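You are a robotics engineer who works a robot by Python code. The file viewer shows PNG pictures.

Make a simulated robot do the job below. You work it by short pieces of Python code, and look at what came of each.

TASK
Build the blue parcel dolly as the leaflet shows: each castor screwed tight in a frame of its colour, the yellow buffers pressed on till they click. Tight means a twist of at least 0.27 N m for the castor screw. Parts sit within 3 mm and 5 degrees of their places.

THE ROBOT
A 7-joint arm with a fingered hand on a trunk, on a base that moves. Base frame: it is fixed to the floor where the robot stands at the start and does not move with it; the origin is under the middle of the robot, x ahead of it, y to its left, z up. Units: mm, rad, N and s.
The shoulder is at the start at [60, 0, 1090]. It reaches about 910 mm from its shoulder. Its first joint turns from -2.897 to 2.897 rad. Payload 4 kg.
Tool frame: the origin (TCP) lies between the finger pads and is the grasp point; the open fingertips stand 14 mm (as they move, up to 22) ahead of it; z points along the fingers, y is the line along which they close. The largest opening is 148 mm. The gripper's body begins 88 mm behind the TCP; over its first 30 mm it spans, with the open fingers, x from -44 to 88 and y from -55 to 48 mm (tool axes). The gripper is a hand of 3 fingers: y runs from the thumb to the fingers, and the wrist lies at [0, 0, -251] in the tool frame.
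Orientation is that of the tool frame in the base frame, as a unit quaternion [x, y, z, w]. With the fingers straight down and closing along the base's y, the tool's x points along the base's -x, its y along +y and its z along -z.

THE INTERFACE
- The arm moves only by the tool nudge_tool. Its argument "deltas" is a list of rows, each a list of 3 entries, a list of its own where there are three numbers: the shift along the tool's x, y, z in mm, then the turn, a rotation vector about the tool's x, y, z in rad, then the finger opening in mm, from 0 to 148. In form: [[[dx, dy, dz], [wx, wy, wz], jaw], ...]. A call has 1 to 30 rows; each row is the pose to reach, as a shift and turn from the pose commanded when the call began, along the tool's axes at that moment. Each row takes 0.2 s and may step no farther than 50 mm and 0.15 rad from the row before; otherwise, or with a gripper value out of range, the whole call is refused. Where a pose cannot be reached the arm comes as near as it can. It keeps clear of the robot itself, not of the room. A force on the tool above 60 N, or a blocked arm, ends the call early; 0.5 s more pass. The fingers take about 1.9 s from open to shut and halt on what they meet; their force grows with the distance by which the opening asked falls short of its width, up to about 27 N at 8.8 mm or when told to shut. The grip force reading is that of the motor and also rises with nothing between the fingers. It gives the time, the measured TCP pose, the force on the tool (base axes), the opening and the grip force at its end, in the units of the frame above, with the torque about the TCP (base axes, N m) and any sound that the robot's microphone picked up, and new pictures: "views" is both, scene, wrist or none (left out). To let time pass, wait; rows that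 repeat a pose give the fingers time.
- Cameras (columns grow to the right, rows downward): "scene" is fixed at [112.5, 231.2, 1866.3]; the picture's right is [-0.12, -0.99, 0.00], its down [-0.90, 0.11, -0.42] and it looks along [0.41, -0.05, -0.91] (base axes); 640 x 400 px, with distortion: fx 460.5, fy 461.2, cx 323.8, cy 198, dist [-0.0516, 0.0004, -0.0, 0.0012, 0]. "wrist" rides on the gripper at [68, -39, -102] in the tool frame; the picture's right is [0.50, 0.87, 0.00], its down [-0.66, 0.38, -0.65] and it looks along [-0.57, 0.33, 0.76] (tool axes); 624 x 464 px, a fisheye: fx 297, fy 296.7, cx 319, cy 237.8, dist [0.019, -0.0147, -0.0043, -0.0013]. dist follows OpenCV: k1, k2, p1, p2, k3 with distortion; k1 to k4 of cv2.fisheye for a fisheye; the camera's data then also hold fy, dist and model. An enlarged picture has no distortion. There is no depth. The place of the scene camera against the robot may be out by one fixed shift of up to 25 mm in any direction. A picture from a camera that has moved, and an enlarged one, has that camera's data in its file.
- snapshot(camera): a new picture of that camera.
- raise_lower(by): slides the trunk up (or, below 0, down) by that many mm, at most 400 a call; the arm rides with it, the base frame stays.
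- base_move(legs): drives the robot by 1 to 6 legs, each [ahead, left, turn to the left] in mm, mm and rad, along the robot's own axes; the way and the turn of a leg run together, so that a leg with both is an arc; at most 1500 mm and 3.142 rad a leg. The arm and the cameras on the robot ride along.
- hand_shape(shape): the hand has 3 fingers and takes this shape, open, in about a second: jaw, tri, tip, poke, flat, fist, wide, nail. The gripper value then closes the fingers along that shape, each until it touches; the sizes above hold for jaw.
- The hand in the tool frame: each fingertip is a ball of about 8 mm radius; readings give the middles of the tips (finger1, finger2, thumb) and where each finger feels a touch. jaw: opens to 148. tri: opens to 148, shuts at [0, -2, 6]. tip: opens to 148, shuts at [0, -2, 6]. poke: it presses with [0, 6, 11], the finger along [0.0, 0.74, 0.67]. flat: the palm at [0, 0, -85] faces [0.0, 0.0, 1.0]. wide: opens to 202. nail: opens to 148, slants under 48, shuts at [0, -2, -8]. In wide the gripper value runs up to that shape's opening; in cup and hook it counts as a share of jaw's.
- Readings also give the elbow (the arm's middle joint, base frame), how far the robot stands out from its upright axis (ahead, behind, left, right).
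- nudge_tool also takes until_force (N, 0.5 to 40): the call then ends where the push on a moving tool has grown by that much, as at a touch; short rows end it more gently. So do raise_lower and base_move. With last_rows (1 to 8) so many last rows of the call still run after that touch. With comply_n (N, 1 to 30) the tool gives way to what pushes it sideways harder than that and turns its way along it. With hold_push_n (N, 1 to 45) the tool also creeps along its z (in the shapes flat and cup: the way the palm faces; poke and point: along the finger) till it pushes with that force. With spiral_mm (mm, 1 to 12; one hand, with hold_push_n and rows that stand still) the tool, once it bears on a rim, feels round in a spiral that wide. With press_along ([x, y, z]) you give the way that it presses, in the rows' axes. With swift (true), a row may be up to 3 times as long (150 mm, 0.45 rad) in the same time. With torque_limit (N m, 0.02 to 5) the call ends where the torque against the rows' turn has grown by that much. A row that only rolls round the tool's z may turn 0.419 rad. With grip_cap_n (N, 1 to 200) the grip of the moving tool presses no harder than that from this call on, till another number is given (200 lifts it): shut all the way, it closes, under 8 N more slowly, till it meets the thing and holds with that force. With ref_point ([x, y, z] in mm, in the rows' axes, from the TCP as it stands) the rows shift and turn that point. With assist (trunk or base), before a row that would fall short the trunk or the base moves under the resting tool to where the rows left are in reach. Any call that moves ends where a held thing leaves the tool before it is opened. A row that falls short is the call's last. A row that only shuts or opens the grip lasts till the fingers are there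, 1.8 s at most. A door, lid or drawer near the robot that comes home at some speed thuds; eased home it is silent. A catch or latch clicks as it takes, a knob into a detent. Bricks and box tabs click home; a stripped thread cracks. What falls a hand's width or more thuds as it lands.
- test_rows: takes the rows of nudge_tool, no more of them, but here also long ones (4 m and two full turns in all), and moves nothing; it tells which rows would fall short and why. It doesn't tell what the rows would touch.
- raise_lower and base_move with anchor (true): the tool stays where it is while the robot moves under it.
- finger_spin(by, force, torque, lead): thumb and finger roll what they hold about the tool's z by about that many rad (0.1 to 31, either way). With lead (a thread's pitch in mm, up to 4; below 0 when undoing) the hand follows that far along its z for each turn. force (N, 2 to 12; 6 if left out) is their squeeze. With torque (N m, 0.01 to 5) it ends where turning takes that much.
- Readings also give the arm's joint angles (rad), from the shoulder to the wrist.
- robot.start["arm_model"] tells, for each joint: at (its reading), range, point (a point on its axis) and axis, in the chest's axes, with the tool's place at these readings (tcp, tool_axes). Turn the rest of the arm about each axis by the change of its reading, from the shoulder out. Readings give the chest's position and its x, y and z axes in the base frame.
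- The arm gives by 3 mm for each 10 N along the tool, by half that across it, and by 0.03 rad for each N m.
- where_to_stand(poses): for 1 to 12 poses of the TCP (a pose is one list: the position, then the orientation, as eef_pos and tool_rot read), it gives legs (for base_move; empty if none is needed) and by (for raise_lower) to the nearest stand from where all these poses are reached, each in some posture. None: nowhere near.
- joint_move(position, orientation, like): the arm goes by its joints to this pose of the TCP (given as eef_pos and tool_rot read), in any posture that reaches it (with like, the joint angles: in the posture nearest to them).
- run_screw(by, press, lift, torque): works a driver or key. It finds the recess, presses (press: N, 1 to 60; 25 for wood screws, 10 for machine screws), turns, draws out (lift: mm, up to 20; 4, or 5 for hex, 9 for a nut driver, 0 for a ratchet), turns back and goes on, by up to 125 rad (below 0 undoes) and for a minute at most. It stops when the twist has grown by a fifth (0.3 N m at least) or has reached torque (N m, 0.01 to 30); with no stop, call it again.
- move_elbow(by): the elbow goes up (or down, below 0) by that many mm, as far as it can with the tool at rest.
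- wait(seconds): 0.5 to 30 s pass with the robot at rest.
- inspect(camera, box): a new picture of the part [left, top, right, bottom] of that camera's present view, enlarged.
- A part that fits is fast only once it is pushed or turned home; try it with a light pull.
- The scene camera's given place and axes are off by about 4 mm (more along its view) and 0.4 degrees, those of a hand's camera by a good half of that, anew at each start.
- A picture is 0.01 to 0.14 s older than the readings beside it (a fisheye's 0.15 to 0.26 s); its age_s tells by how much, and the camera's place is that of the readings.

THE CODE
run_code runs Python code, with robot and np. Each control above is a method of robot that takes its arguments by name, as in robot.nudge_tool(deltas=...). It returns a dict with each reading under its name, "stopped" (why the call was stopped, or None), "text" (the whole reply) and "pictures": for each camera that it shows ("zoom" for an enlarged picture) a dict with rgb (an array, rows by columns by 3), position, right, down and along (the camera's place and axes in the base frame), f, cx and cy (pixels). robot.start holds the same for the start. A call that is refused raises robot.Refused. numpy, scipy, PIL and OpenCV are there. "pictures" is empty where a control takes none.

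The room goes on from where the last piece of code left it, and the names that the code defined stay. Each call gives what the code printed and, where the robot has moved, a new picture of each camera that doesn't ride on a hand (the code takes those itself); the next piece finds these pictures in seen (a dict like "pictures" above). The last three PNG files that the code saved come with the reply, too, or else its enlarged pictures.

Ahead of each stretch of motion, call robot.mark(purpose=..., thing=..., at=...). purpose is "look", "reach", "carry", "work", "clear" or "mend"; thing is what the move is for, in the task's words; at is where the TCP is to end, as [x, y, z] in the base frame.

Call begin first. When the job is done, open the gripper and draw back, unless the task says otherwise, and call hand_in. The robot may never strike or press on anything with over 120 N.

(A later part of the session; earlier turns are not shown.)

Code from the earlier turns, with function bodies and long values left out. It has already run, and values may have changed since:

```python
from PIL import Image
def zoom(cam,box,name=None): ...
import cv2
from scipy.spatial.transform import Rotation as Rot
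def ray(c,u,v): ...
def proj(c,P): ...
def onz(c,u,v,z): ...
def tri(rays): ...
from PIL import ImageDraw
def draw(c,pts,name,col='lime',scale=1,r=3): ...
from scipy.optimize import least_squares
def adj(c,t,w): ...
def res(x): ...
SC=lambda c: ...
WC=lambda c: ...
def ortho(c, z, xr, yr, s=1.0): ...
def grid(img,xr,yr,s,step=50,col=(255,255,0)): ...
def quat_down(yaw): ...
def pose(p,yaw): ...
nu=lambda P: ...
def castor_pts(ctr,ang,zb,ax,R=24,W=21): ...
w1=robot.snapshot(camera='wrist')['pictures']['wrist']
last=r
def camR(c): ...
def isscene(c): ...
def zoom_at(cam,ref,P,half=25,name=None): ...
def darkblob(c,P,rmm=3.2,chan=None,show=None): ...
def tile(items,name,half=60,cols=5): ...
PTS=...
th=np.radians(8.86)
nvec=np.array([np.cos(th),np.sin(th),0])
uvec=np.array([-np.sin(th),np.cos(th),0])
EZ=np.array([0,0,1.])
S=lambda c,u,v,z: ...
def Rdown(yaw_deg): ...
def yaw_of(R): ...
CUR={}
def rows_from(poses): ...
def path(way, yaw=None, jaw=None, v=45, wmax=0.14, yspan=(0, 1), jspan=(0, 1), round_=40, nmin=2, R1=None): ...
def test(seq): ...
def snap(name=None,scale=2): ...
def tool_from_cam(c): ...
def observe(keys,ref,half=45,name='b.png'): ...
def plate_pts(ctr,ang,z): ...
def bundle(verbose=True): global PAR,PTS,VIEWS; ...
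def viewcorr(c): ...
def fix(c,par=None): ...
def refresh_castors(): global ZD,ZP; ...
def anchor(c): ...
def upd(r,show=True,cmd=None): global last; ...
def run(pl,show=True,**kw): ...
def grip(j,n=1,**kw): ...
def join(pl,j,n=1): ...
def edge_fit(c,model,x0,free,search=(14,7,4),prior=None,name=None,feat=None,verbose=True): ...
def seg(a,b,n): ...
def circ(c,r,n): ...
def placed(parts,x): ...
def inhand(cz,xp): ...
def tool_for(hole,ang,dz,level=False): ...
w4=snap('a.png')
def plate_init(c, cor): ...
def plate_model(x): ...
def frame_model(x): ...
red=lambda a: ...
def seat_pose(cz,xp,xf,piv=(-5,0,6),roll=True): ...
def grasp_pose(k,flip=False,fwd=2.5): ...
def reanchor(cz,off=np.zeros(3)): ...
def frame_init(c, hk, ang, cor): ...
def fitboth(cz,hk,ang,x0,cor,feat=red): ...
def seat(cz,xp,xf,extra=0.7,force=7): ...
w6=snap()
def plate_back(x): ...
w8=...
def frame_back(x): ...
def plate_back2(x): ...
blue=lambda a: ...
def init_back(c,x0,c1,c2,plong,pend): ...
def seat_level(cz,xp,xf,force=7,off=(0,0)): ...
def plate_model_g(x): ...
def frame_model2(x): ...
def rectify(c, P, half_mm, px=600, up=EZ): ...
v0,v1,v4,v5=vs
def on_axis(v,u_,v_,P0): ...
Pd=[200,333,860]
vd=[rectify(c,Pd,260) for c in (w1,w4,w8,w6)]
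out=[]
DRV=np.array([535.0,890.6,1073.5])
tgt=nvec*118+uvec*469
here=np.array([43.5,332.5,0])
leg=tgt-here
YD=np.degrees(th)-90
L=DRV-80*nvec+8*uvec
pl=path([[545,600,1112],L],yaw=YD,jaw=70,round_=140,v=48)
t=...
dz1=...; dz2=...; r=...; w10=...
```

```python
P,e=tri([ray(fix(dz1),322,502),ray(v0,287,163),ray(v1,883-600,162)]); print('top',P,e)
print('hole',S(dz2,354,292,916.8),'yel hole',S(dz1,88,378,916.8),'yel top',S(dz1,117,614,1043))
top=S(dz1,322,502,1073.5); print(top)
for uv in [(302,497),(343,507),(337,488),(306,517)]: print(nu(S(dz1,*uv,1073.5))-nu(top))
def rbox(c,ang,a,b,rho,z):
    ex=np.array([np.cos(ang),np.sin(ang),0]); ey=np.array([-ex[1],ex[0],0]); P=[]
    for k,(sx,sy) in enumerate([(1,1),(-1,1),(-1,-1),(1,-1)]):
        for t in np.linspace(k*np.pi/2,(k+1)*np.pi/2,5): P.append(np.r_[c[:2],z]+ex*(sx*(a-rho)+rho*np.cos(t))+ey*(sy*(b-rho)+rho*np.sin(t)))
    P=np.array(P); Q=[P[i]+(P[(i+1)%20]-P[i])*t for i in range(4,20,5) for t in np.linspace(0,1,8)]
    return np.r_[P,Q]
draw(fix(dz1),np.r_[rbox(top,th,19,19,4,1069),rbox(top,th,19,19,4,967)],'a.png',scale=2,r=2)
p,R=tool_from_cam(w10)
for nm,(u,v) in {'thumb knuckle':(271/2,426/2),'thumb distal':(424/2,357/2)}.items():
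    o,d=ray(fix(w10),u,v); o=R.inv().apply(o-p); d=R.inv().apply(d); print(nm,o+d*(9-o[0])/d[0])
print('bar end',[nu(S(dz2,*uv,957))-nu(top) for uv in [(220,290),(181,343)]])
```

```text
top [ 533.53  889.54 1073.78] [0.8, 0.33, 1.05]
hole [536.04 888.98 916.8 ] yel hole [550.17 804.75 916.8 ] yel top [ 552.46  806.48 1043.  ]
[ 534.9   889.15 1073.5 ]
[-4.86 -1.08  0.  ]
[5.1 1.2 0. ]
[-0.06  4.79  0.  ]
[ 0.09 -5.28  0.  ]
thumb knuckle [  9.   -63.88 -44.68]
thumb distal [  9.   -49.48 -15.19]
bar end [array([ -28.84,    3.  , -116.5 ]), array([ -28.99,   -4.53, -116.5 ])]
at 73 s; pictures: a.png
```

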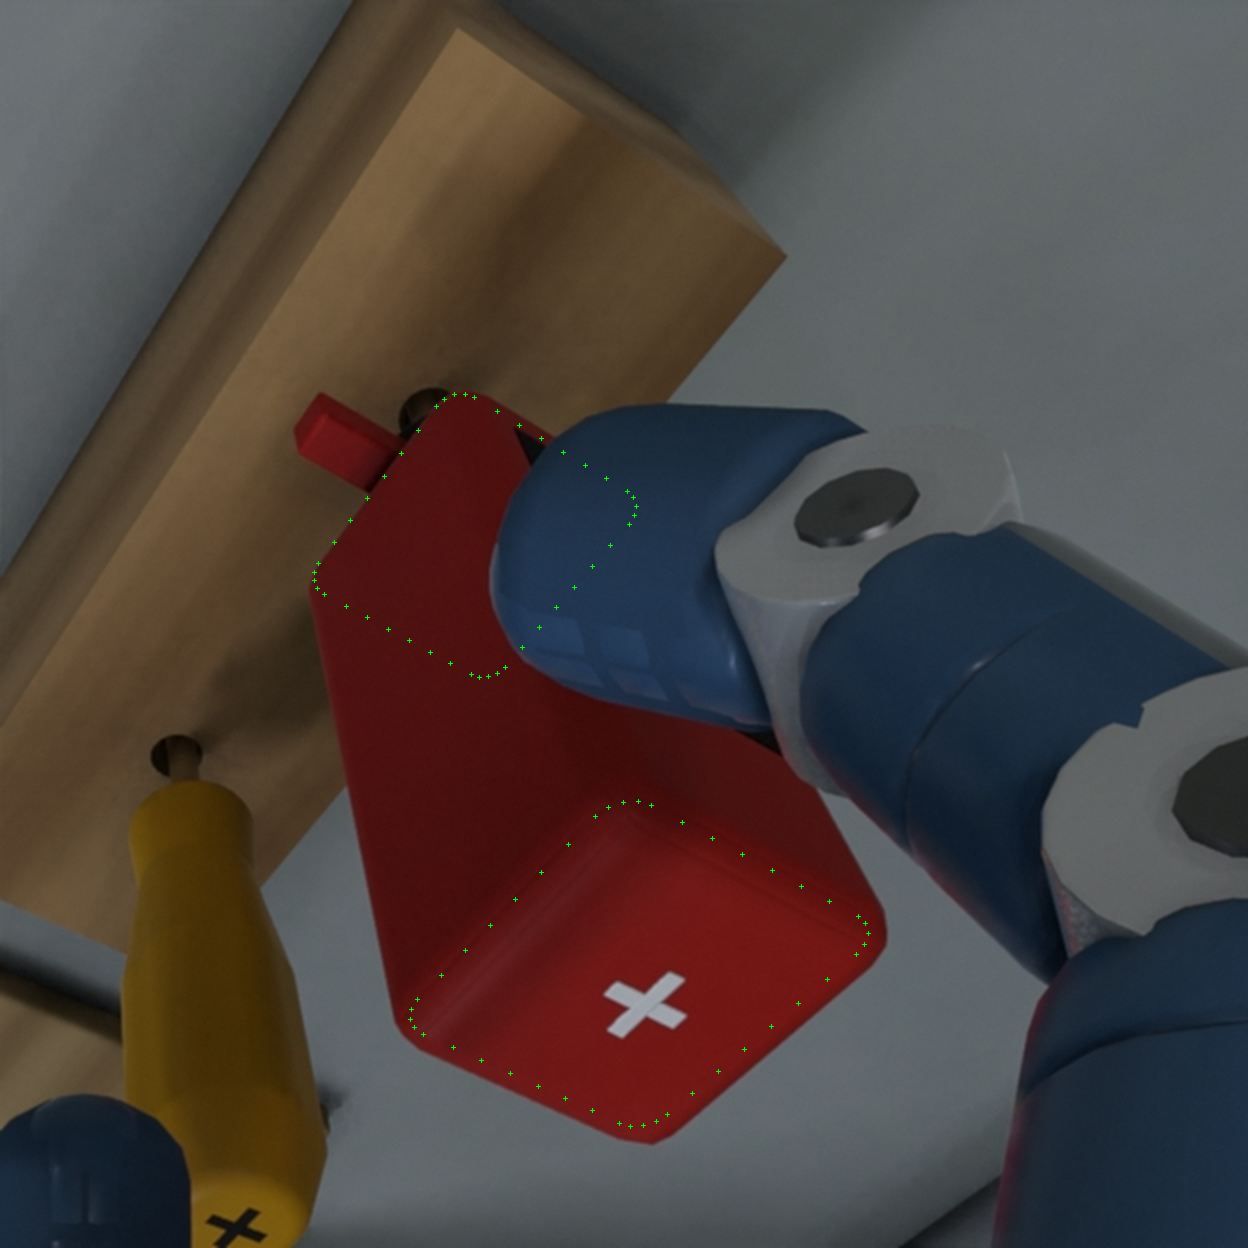

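```python
reanchor(w10)
DRV=np.array([535.2,889.1,1073.5]); HOLE_DRV=np.array([535.8,889.0,916.8])
g=DRV+2*nvec; g[2]=1001
pl=path([np.r_[g[:2],1112],g],yaw=YD,round_=22,v=32)
r=run(pl)
w11=snap('a.png')
```

```text
clock: 74.7
eef_pos: [535.5, 893.1, 1001.3]
wrist_force: [0.0, -0.2, -1.2]
wrist_torque: [-0.02, 0.02, 0.01]
opening: 69.5
grasp_force: 0.1
fingertips: [[37.1, 21.1, 6.1], [-37.4, 20.9, 6.0], [0.0, -43.5, 6.3]]
joint angles: [-0.96, 0.916, -0.398, 1.063, 0.335, 1.22, 0.436]
yaw meas -81.24 tilt [-0.01  0.16] meas-cmd [-1.68  3.69  0.3 ] stopped None
at 75 s; pictures: scene, a.png
```

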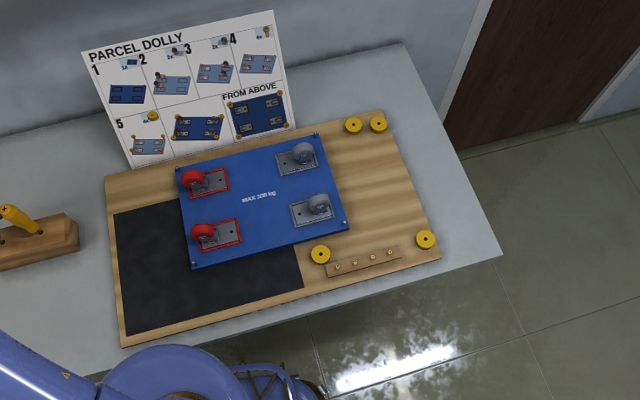

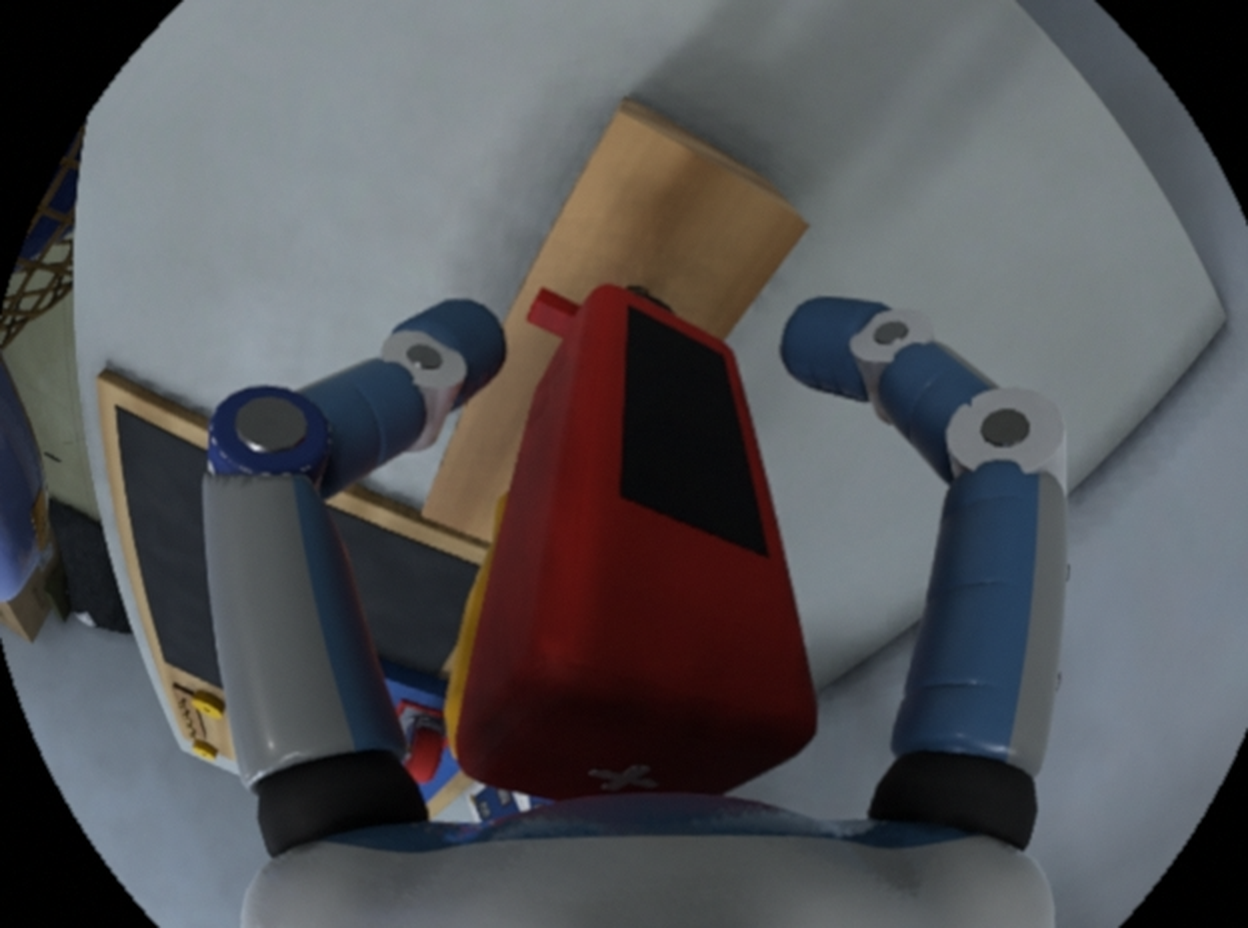

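```python
cz=zoom('wrist',[200,110,440,410],'b.png')
p,R=tool_from_cam(cz); print(p,CUR['p'])
draw(fix(cz),np.r_[rbox(DRV,th,20,20,4.5,1069),rbox(DRV,th,20,20,4.5,967),[DRV],circ(HOLE_DRV,5,12)[0]],'a.png',scale=2,r=2)
```

```text
[ 536.52  892.89 1000.98] [ 537.18  889.41 1001.  ]
at 75 s; pictures: b.png, a.png
```

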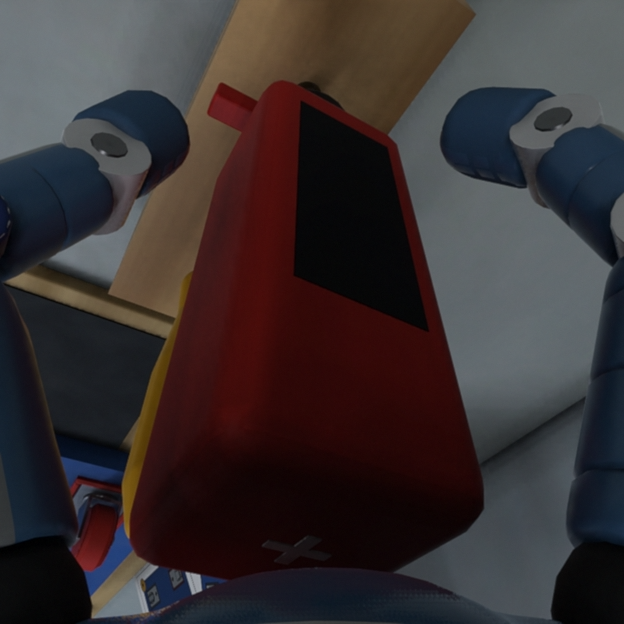

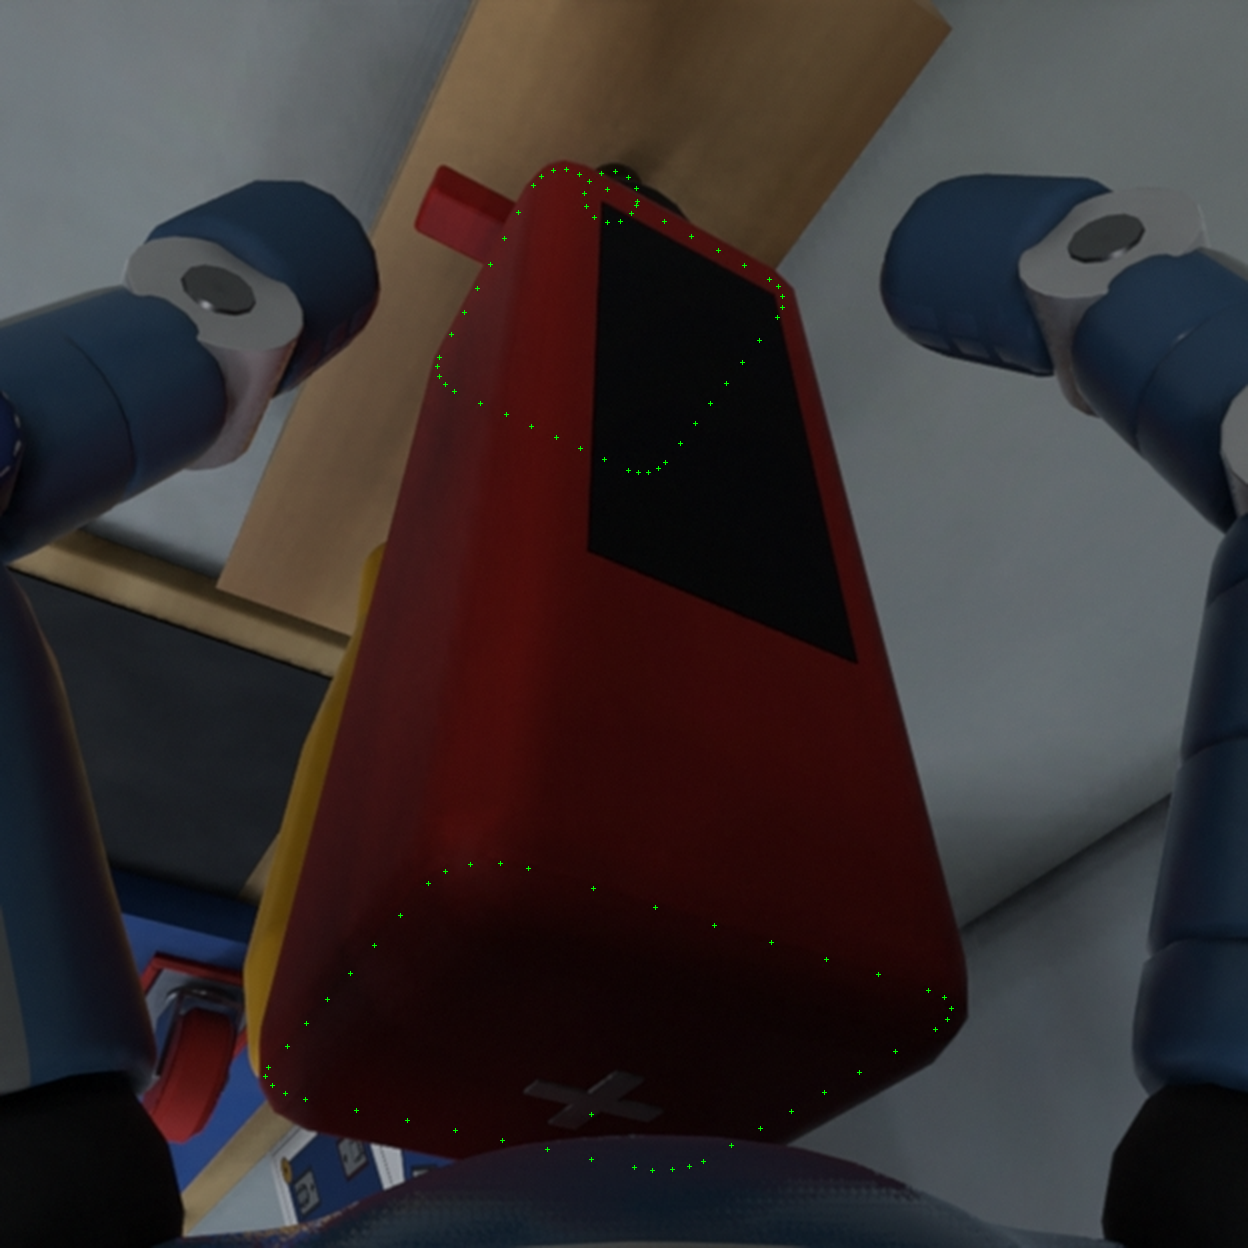

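```python
def drv_model_for(c):
    o=np.array(fix(c)['position'])
    def model(x):
        a=x[6]; rho=x[7]
        R=Rot.from_euler('ZYX',x[3:6],degrees=True); oc=R.inv().apply(o-x[:3])
        # origin top centre; x along nvec, y along uvec
        parts=[]
        for cx,cy,sg in [(-(a-rho),-(a-rho),1),((a-rho),(a-rho),-1)]:
            d=oc[:2]-[cx,cy]; D=np.linalg.norm(d); an=np.arctan2(d[1],d[0])+sg*np.arccos(rho/D)
            q=np.array([cx+rho*np.cos(an),cy+rho*np.sin(an)])
            parts.append(seg((*q,-8),(*q,-103),30))
        w,z1,z2=x[8:11]
        parts+=[seg((-w,a,z1),(w,a,z1),16),seg((-w,a,z2),(w,a,z2),12),seg((-w,a,z1),(-w,a,z2),20),seg((w,a,z1),(w,a,z2),20)]
        return placed(parts,x)
    return model
for uv in [(300.5,101),(388,147),(294,275),(428.5,331.5)]:
    o,d=ray(fix(cz),*uv); t=((DRV+uvec*20.8-o)@uvec)/(d@uvec); print(nu(o+t*d)-nu(DRV))
xd=edge_fit(cz,drv_model_for(cz),[*(DRV+uvec*0.8),np.degrees(th),0,0,20,4.5,14,-35,-99],[0,1,3,8,9,10],search=(14,8,4,3),name='a.png',feat=lambda a:red(a)+a[...,0]*0.5)
print(R.inv().apply(xd[:3]-p))
```

```text
[-12.43  20.8  -99.49]
[  15.27   20.8  -100.69]
[-12.62  20.8  -33.35]
[ 14.86  20.8  -33.41]
fit n 115 of 128 med err px 0.29 [ 533.81  891.73 1073.5     7.17    0.      0.     20.      4.5    13.32  -31.12  -94.72]
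[ -0.56  -2.96 -72.52]
at 75 s; pictures: a.png
```

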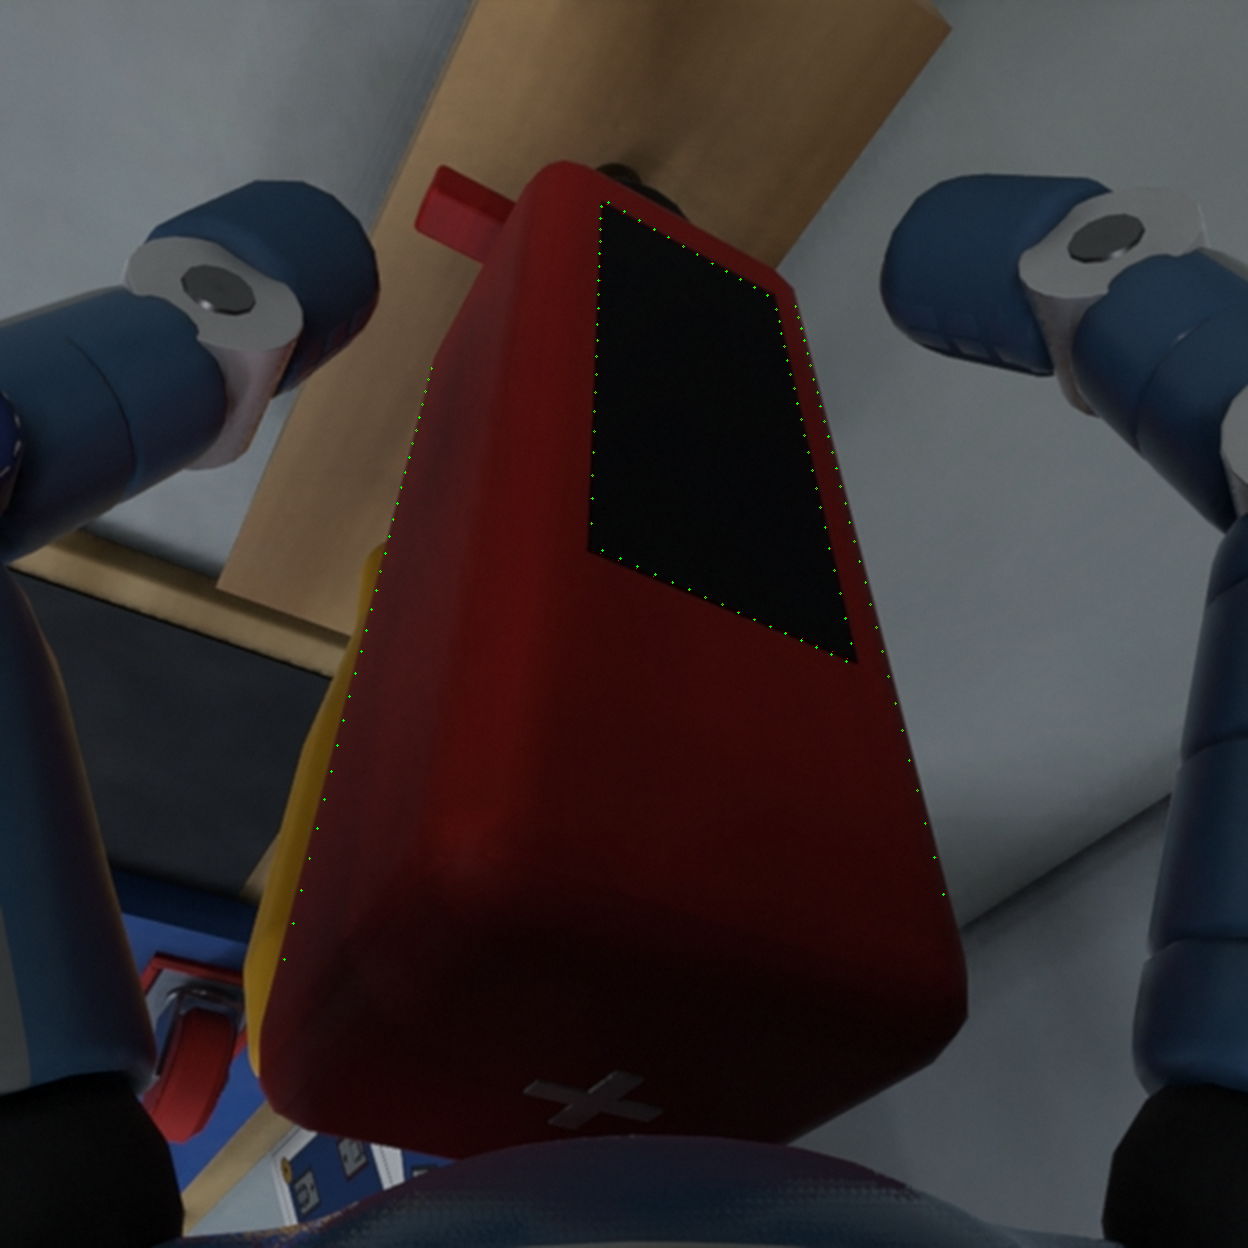

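```python
p0=CUR['p'].copy(); R0=CUR['R']; d=-1.8*uvec-0.5*nvec
poses=[(p0+d*s-EZ*q,R0,j) for s,q,j in [(0.6,3,68),(1,6,66),(1,9,64),(1,11,64),(1,13,64),(1,15,64),(1,17,64),(1,19,64)]]
r=run((poses,CUR['yaw'],64),until_force=3,grip_cap_n=200); CUR['R']=R0
w12=snap('a.png')
```

```text
clock: 76.8
eef_pos: [537.3, 888.5, 986.4]
wrist_force: [0.8, -0.7, 1.7]
wrist_torque: [0.0, -0.01, 0.03]
opening: 64.9
grasp_force: 0.1
fingertips: [[34.0, 19.9, 6.0], [-34.9, 19.7, 5.6], [-0.5, -39.7, 5.7]]
joint angles: [-0.958, 0.92, -0.391, 1.101, 0.337, 1.178, 0.426]
stopped in row 8: the force on the tool changed by as much as was asked; the commanded pose now lies on the row's line, as far along as the tool got
yaw meas -81.24 tilt [-0.1   0.24] meas-cmd [0.34 0.95 4.4 ] stopped stopped in row 8: the force on the tool changed by as much as was asked; the commanded pose now lies on the row's line, as far along as the tool got
at 77 s; pictures: scene, a.png
```

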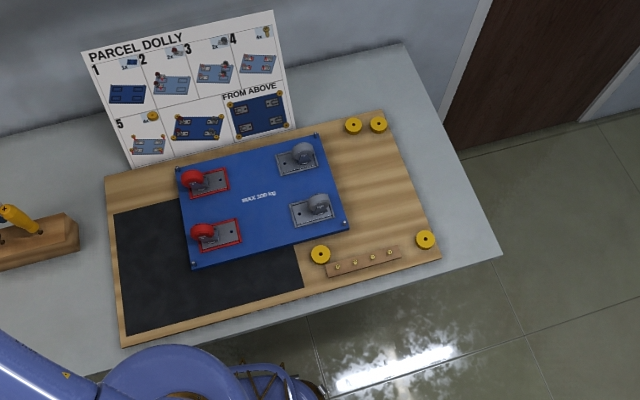

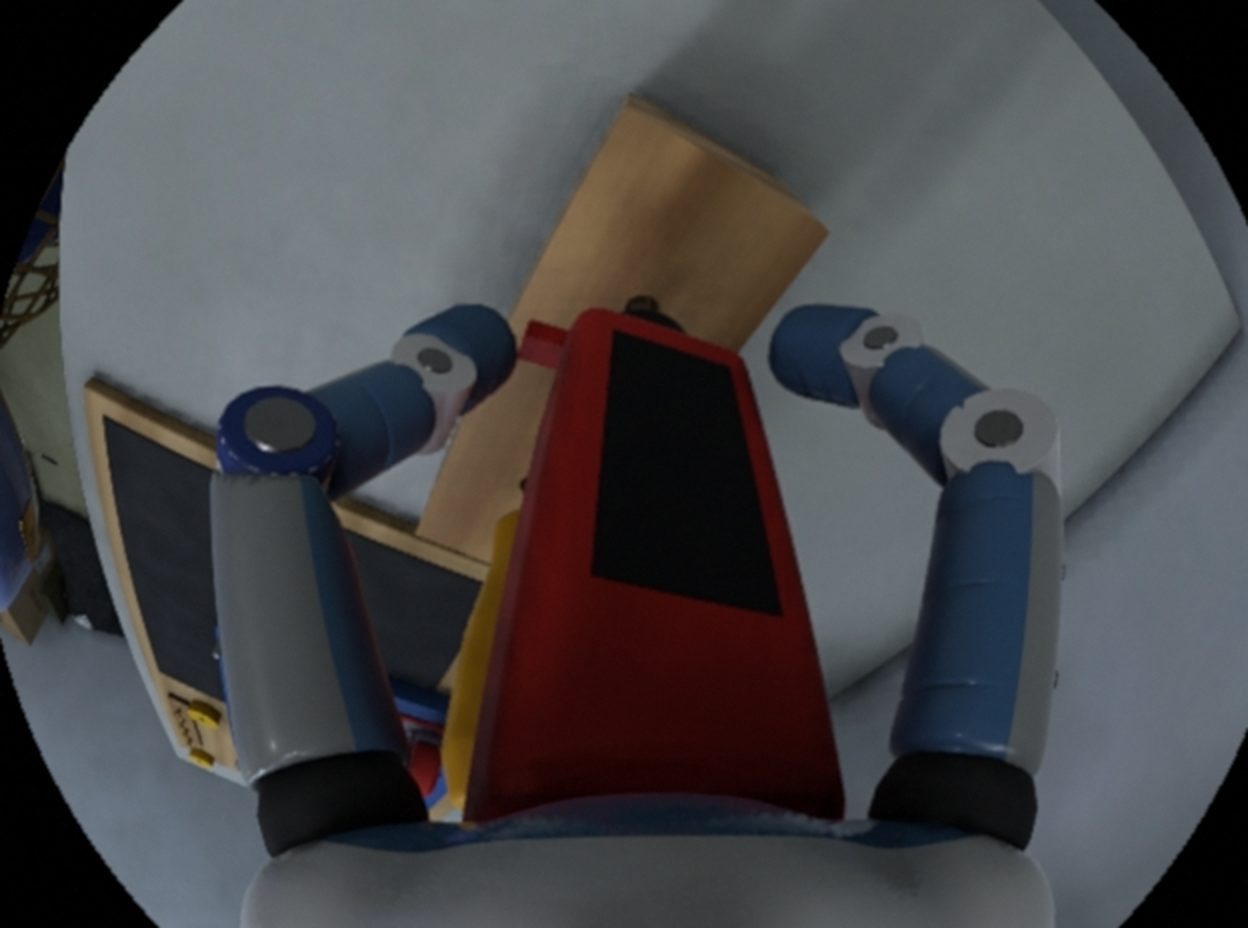

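```python
cz=zoom('wrist',[200,110,440,410],'b.png')
p,R=tool_from_cam(cz)
def pad_pts(x): 
    w,z1,z2=x[8:11]; a=x[6]
    return Rot.from_euler('ZYX',x[3:6],degrees=True).apply([[-w,a,z2],[w,a,z2],[-w,a,z1],[w,a,z1]])+x[:3]
def drv_init(cz,full,x0):
    # full: pad corners in the full wrist picture (2x display px)
    ref=fix(snap())
    def f(z):
        x=x0.copy(); x[:6]=z
        return np.r_[(proj(ref,pad_pts(x))-np.array(full)/2).ravel(),(z[3:6]-x0[3:6])/np.array([30,2,2])]
    x=x0.copy(); x[:6]=least_squares(f,x0[:6]).x; return x
xd0=xd.copy()
x1=drv_init(cz,[(614,331),(729,366),(593,576),(781,615)],xd0); print(x1)
featD=lambda a:red(a)+a[...,0]*0.5
xd=edge_fit(cz,drv_model_for(cz),x1,[0,1,2,3,4,5],search=(6,4,3),name='a.png',feat=featD)
print('top in tool',R.inv().apply(xd[:3]-p),'yaw vs table',xd[3]-np.degrees(th))
```

```text
[ 536.01  887.14 1072.64   19.81    0.05    1.33   20.      4.5    13.32  -31.12  -94.72]
fit n 71 of 128 med err px 0.32 [ 534.11  887.23 1073.91   19.38    0.24    1.15   20.      4.5    13.32  -31.12  -94.72]
top in tool [ -0.74  -2.48 -86.62] yaw vs table 10.521275383228172
at 80 s; pictures: b.png, a.png
```

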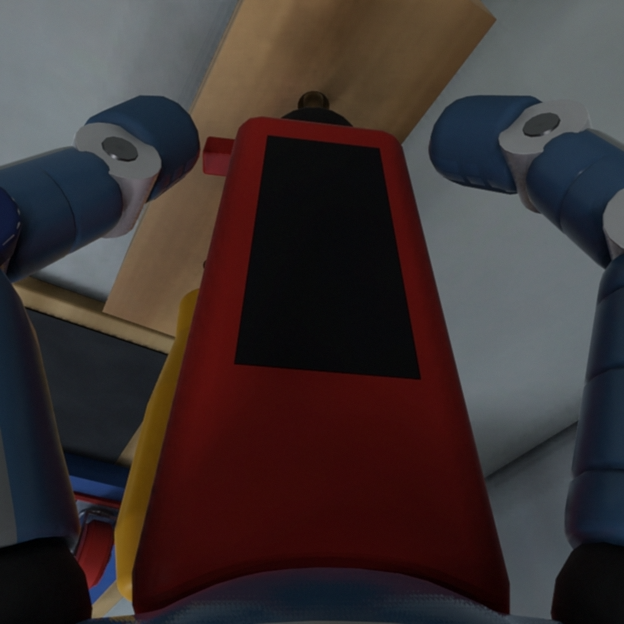

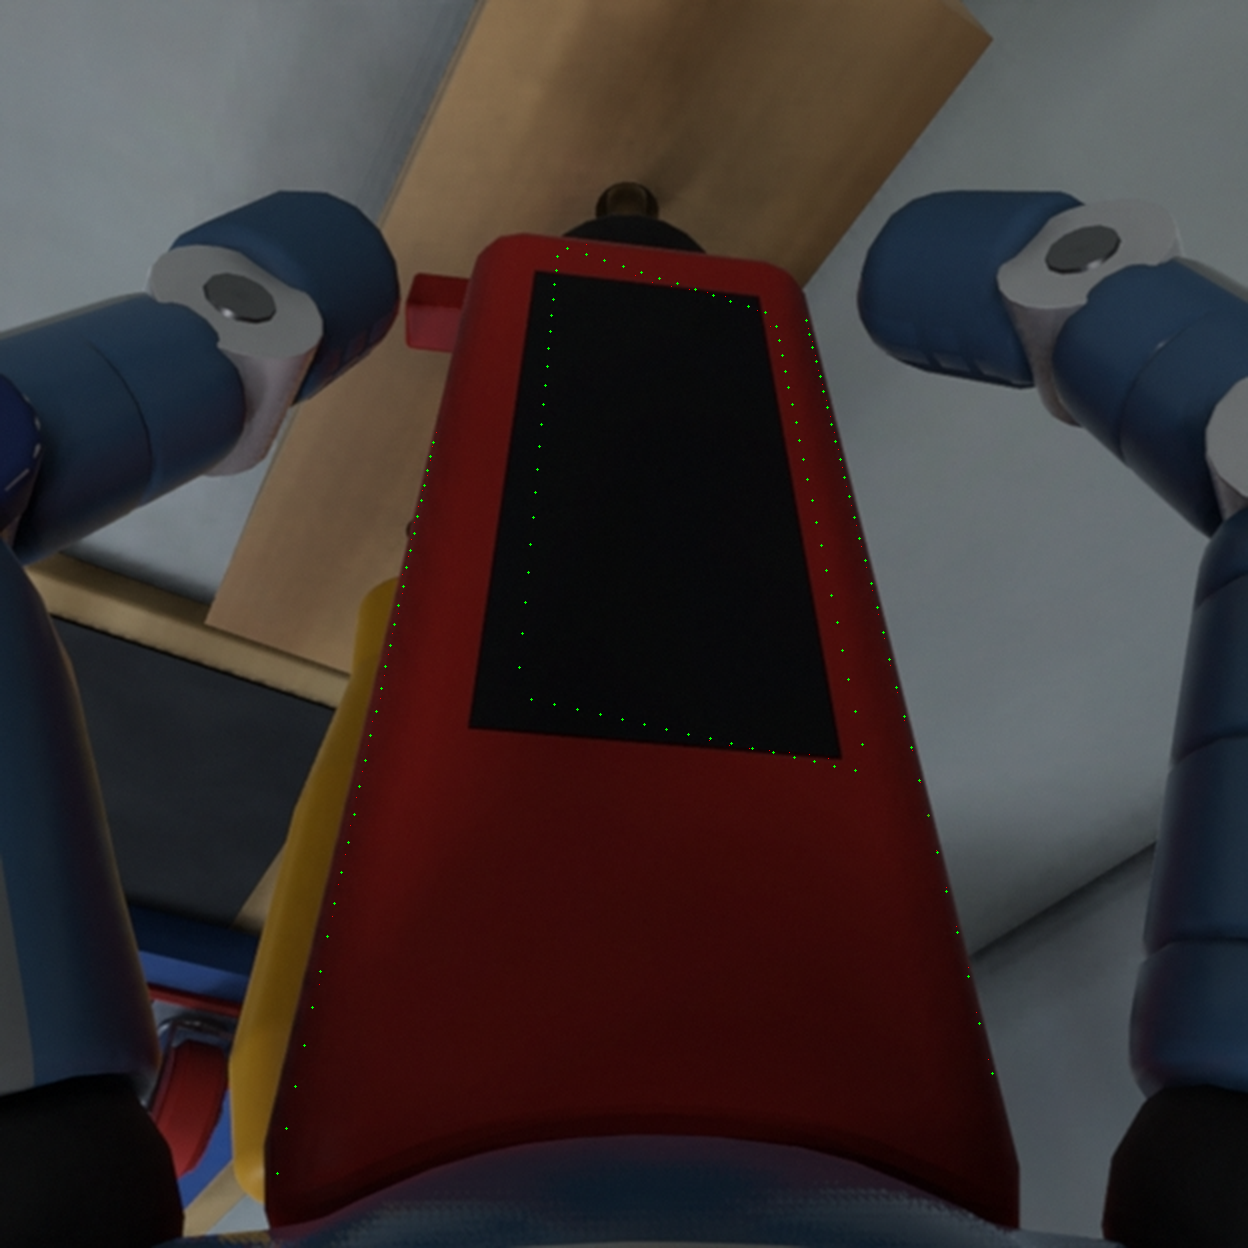

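```python
def find_pad(c):
    g=c['rgb'].astype(float); m=((g[...,0]<22)&(g.max(2)<26)).astype(np.uint8)
    m=cv2.morphologyEx(m,cv2.MORPH_OPEN,np.ones((7,7),np.uint8))
    n,lab,stt,cen=cv2.connectedComponentsWithStats(m)
    i=lab[250,330]
    if i==0: i=1+np.argmax(stt[1:,4])
    cnt=cv2.findContours((lab==i).astype(np.uint8),cv2.RETR_EXTERNAL,cv2.CHAIN_APPROX_NONE)[0][0][:,0].astype(float)
    return np.array([cnt[np.argmin(cnt@d)] for d in ([1,1],[-1,1],[1,-1],[-1,-1])])
def drv_fit(cz,x0,name='a.png'):
    cor=find_pad(cz); cc=fix(cz)
    def f(z):
        x=x0.copy(); x[:6]=z
        return np.r_[(proj(cc,pad_pts(x))-cor).ravel()/2,(z[3:6]-x0[3:6])/np.array([30,2,2])]
    x=x0.copy(); x[:6]=least_squares(f,x0[:6]).x
    return edge_fit(cz,drv_model_for(cz),x,[0,1,2,3,4,5],search=(6,4,3),name=name,feat=featD)
xa=drv_fit(cz,xd0)
cz=zoom('wrist',[200,110,440,410])
xd=drv_fit(cz,xd0)
p,R=tool_from_cam(cz)
print('top in tool',R.inv().apply(xd[:3]-p),'yaw vs table',xa[3]-np.degrees(th),xd[3]-np.degrees(th))
```

```text
fit n 99 of 128 med err px 0.27 [ 536.02  887.06 1074.05   31.25   -0.14    1.17   20.      4.5    13.32  -31.12  -94.72]
fit n 99 of 128 med err px 0.32 [ 537.35  887.84 1074.43   43.41    0.03    1.14   20.      4.5    13.32  -31.12  -94.72]
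top in tool [ -0.64   0.82 -87.14] yaw vs table 22.38721430607876 34.55049806255481
at 82 s; pictures: a.png
```

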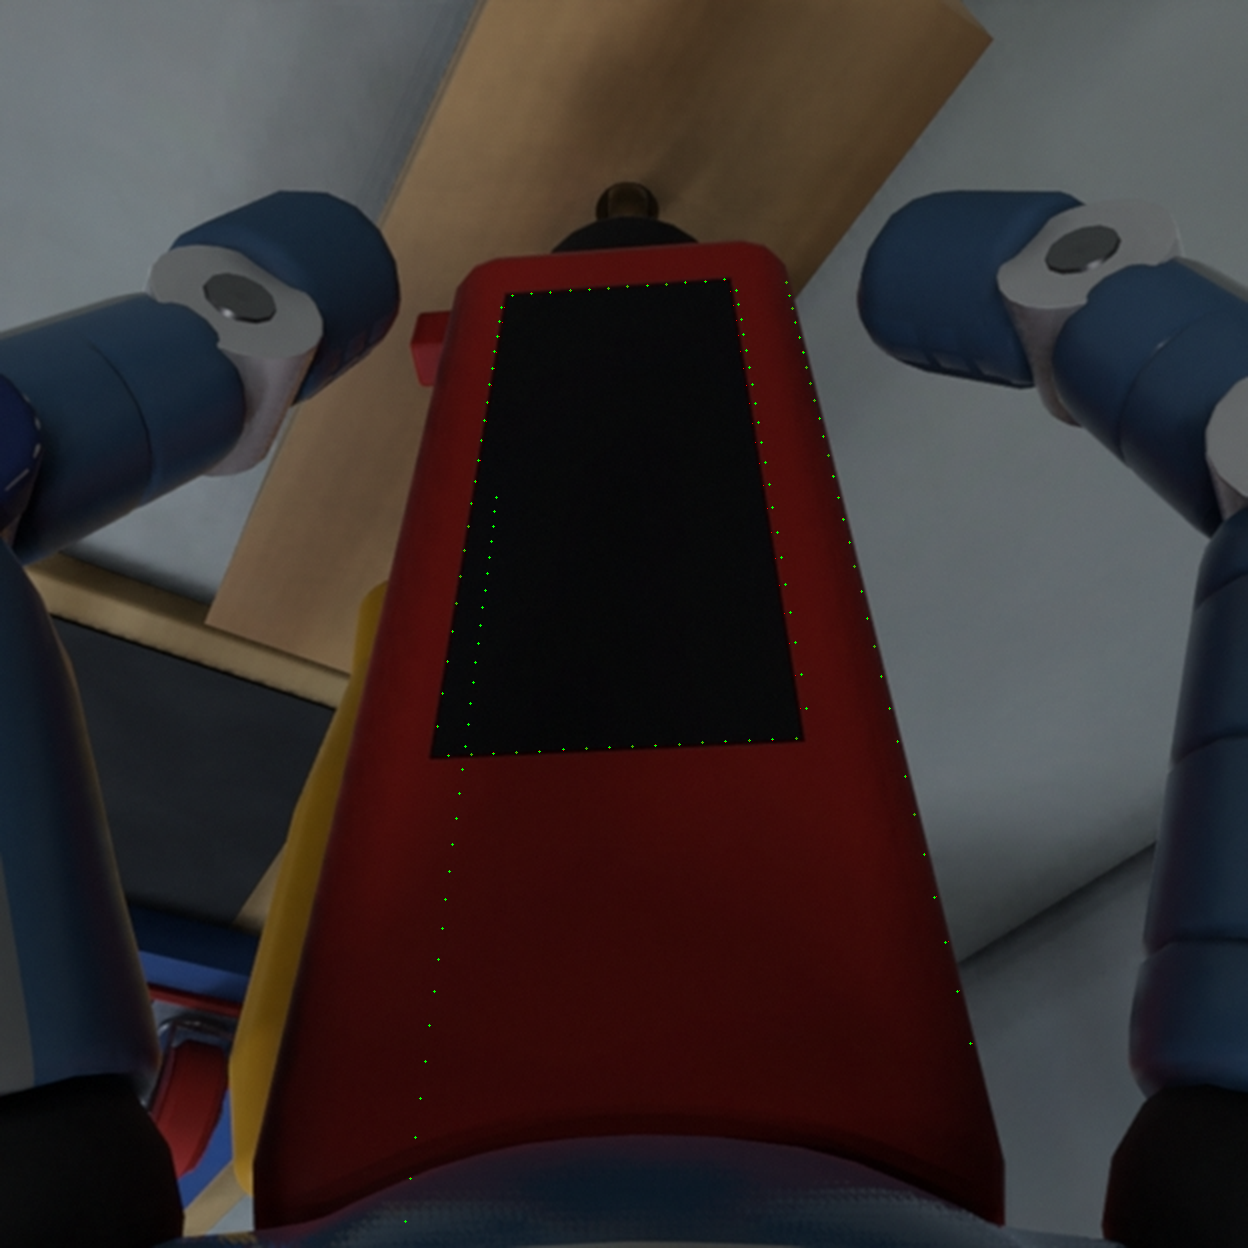

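```python
import time
def quick_yaw(x0):
    c=zoom('wrist',[200,110,440,410]); t=time.time()
    cor=find_pad(c); cc=fix(c)
    def f(z):
        x=x0.copy(); x[:6]=z
        return np.r_[(proj(cc,pad_pts(x))-cor).ravel()/2,(z[3:6]-x0[3:6])/np.array([60,1,1]),(z[:3]-x0[:3])/3]
    s=least_squares(f,x0[:6],max_nfev=15)
    return s.x[3]-np.degrees(th),t,s.cost,c
a1,t1,e1,c_=quick_yaw(xd); a2,t2,e2,c_=quick_yaw(xd)
rate=np.clip((a2-a1)/(t2-t1),0,7); ac=a2+rate*1.3
dl=(ac+15)%30-15
print(a1,a2,t2-t1,rate,ac,dl,e1,e2)
if e2<40:
    p0=CUR['p'].copy(); y0=CUR['yaw']; R0=CUR['R']
    Rz=lambda a:Rot.from_euler('z',a,degrees=True)
    poses=[(p0,Rz(dl/2)*R0,60),(p0,Rz(dl)*R0,57),(p0,Rz(dl)*R0,0)]
    r=run((poses,y0+dl,0),grip_cap_n=200)
    cz=zoom('wrist',[200,110,440,410],'b.png')
else:
    Image.fromarray(c_['rgb']).save('b.png')
```

```text
44.393805037966786 45.711398326660984 3.4195353984832764 0.38531353975122234 46.21230592833757 -13.787694071662429 1.2553417573310788 0.9403809079656401
clock: 87.1
eef_pos: [534.4, 887.1, 987.0]
wrist_force: [-0.4, -0.8, -0.9]
wrist_torque: [0.0, 0.04, -0.01]
opening: 40.2
grasp_force: 26.9
fingertips: [[25.9, 12.6, 5.1], [-26.4, 14.6, 4.7], [-0.3, -25.0, 5.4]]
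touch: [[21.1, 13.0, 5.0], [-20.7, 13.8, 5.1], [-0.2, -18.3, 4.0]]
joint angles: [-0.974, 0.927, -0.429, 1.1, 0.377, 1.19, 0.644]
yaw meas -94.62 tilt [-0.47  0.34] meas-cmd [-2.9 -1.4  0.6] stopped None
at 87 s; pictures: scene, b.png
```

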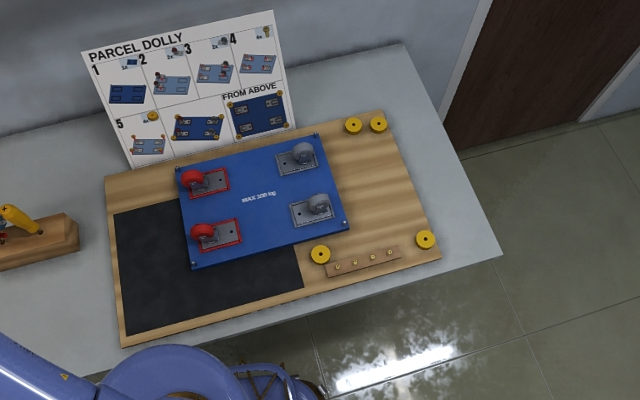

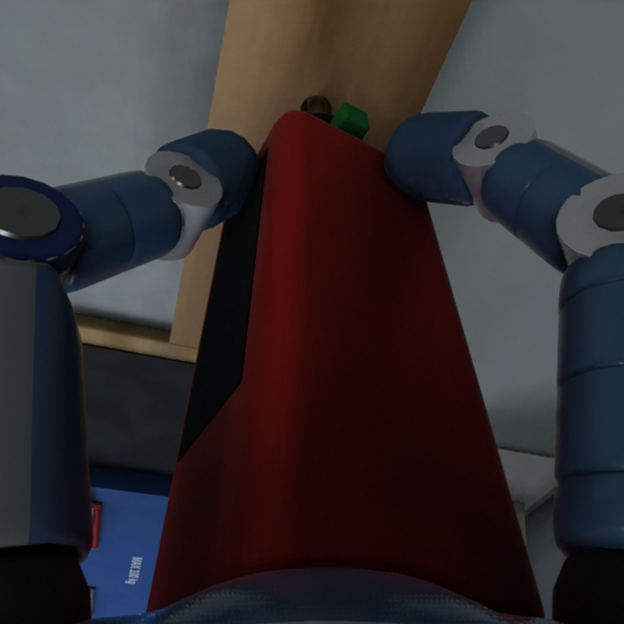

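```python
reanchor(cz); PGRIP=CUR['p'].copy(); print(PGRIP)
YS=-166
sp=PTS['scr4'].copy(); sp[2]=1030
robot.mark(purpose='carry',thing='power driver',at=[float(a) for a in sp])
way=[PGRIP+EZ*88, nvec*500+uvec*730+EZ*1075, np.r_[sp[:2],1050]+uvec*30, sp]
pl=path(way,yaw=YS,yspan=(0.2,0.9),round_=30,v=45)
# keep the first part of the lift slow and straight
pl=([(PGRIP+EZ*3,CUR['R'],0)]+[q for q in pl[0] if np.linalg.norm(q[0]-PGRIP)>4],pl[1],0)
print(len(pl[0]),np.array([q[0] for q in pl[0][:9]]))
t=robot.test_rows(deltas=rows_from(pl[0][:30]))['text']; print(t)
if t.startswith('every') and len(pl[0])<=30:
    r=run(pl)
    w13=snap('c.png')
    cz=zoom('wrist',[260,70,380,190],'a.png')
    sz=zoom('scene',[305,235,385,285],'b.png')
```

```text
[535.45 888.6  987.4 ]
26 [[ 535.45  888.6   990.4 ]
 [ 535.45  888.6   991.85]
 [ 535.45  888.6  1005.19]
 [ 535.45  888.6  1027.43]
 [ 533.82  887.64 1058.38]
 [ 505.62  871.09 1075.32]
 [ 467.26  848.57 1075.22]
 [ 428.89  826.06 1075.12]
 [ 392.55  800.88 1074.87]]
every row is in reach
fingertips at the last pose, as now bent (base frame): [[432.0, 158.0, 1026.0], [382.0, 144.0, 1026.0], [398.0, 187.0, 1026.0]]
clock: 92.8
eef_pos: [404.3, 166.0, 1030.0]
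wrist_force: [-0.1, 0.9, -2.1]
wrist_torque: [-0.01, 0.0, 0.01]
opening: 39.2
grasp_force: 27.1
fingertips: [[25.3, 12.9, 5.2], [-26.4, 14.6, 4.7], [-0.3, -21.5, 3.7]]
touch: [[21.0, 13.7, 4.3], [-20.8, 13.8, 5.3], [-0.5, -17.5, 3.9]]
joint angles: [0.035, 0.576, -1.012, 1.869, 0.576, 1.018, 0.037]
yaw meas -166.11 tilt [ 0.01 -0.11] meas-cmd [-2.05  2.08  0.  ] stopped None
at 93 s; pictures: scene, c.png, a.png, b.png
```

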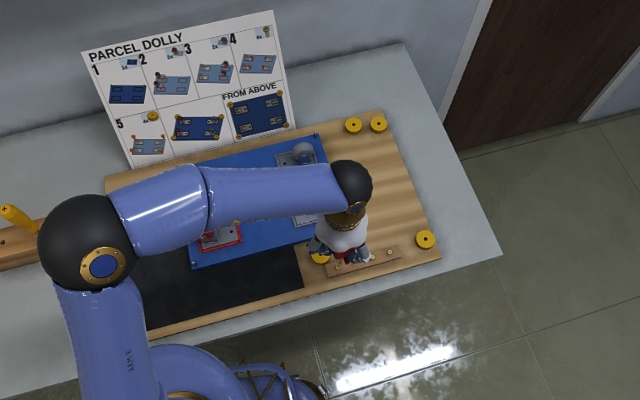

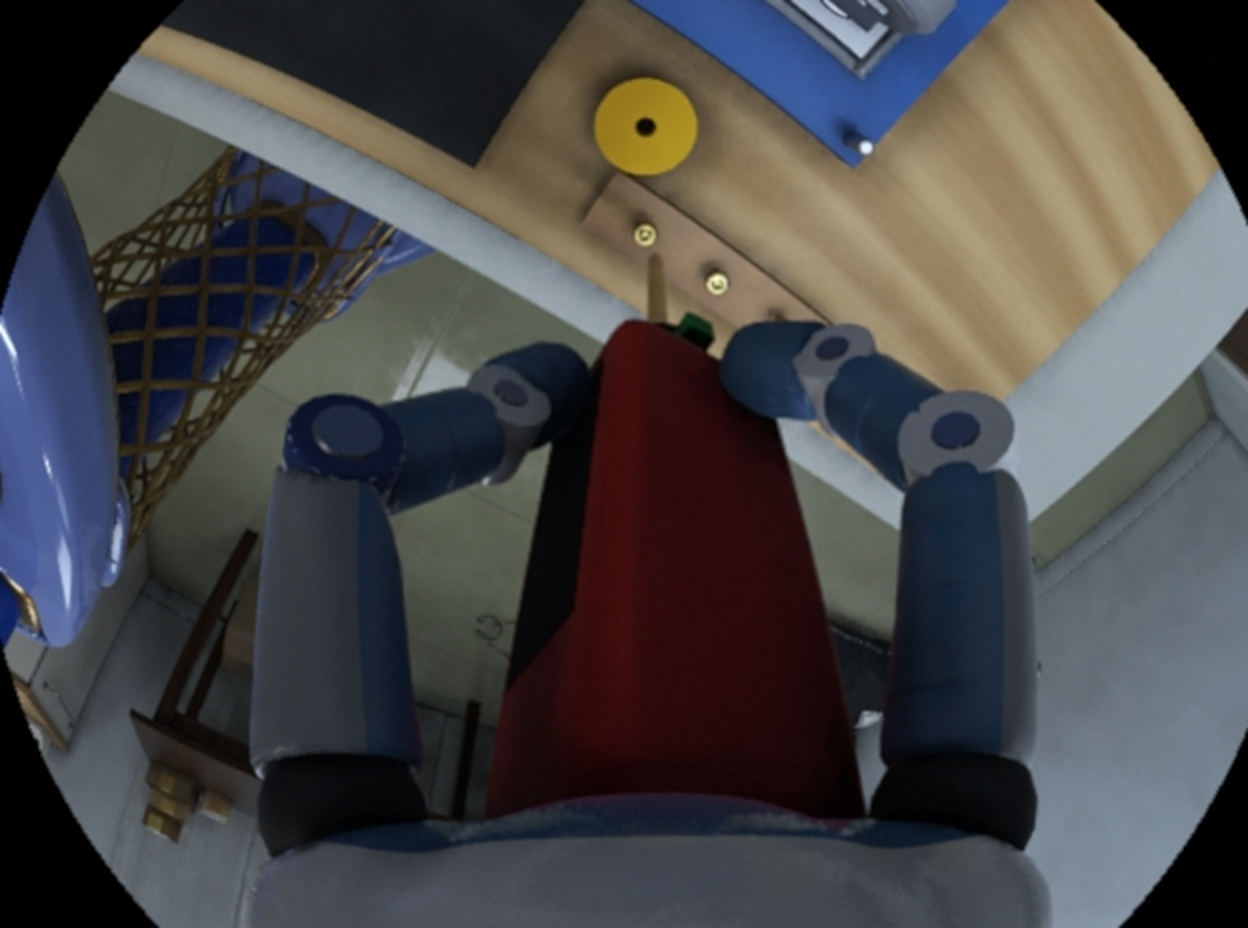

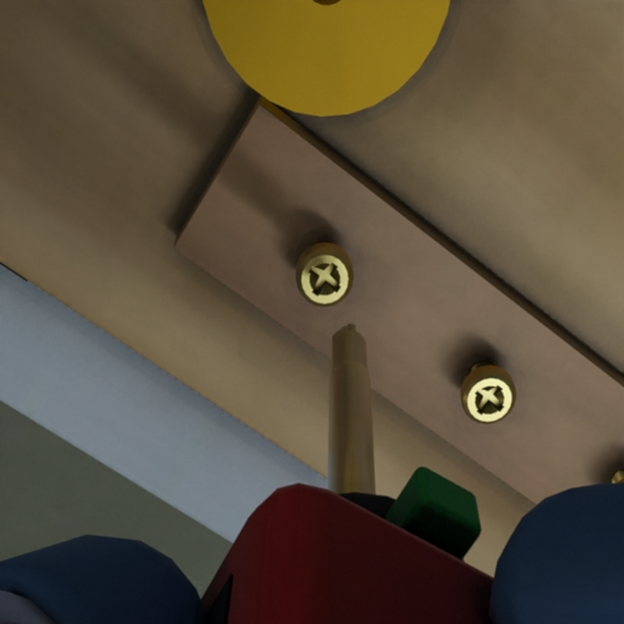

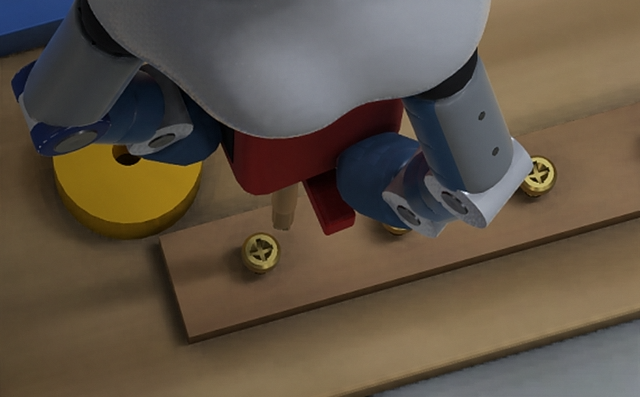

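```python
cz2=zoom('wrist',[290,100,360,170])
sz2=zoom('scene',[322,248,362,278])
def up2(c,name,k=2): Image.fromarray(c['rgb']).resize((c['rgb'].shape[1]*k,c['rgb'].shape[0]*k),Image.LANCZOS).save(name)
up2(cz2,'a.png'); up2(sz2,'b.png')
czb=zoom('wrist',[200,110,440,410]); up2(czb,'c.png')
```

```text
at 93 s; pictures: a.png, b.png, c.png
```

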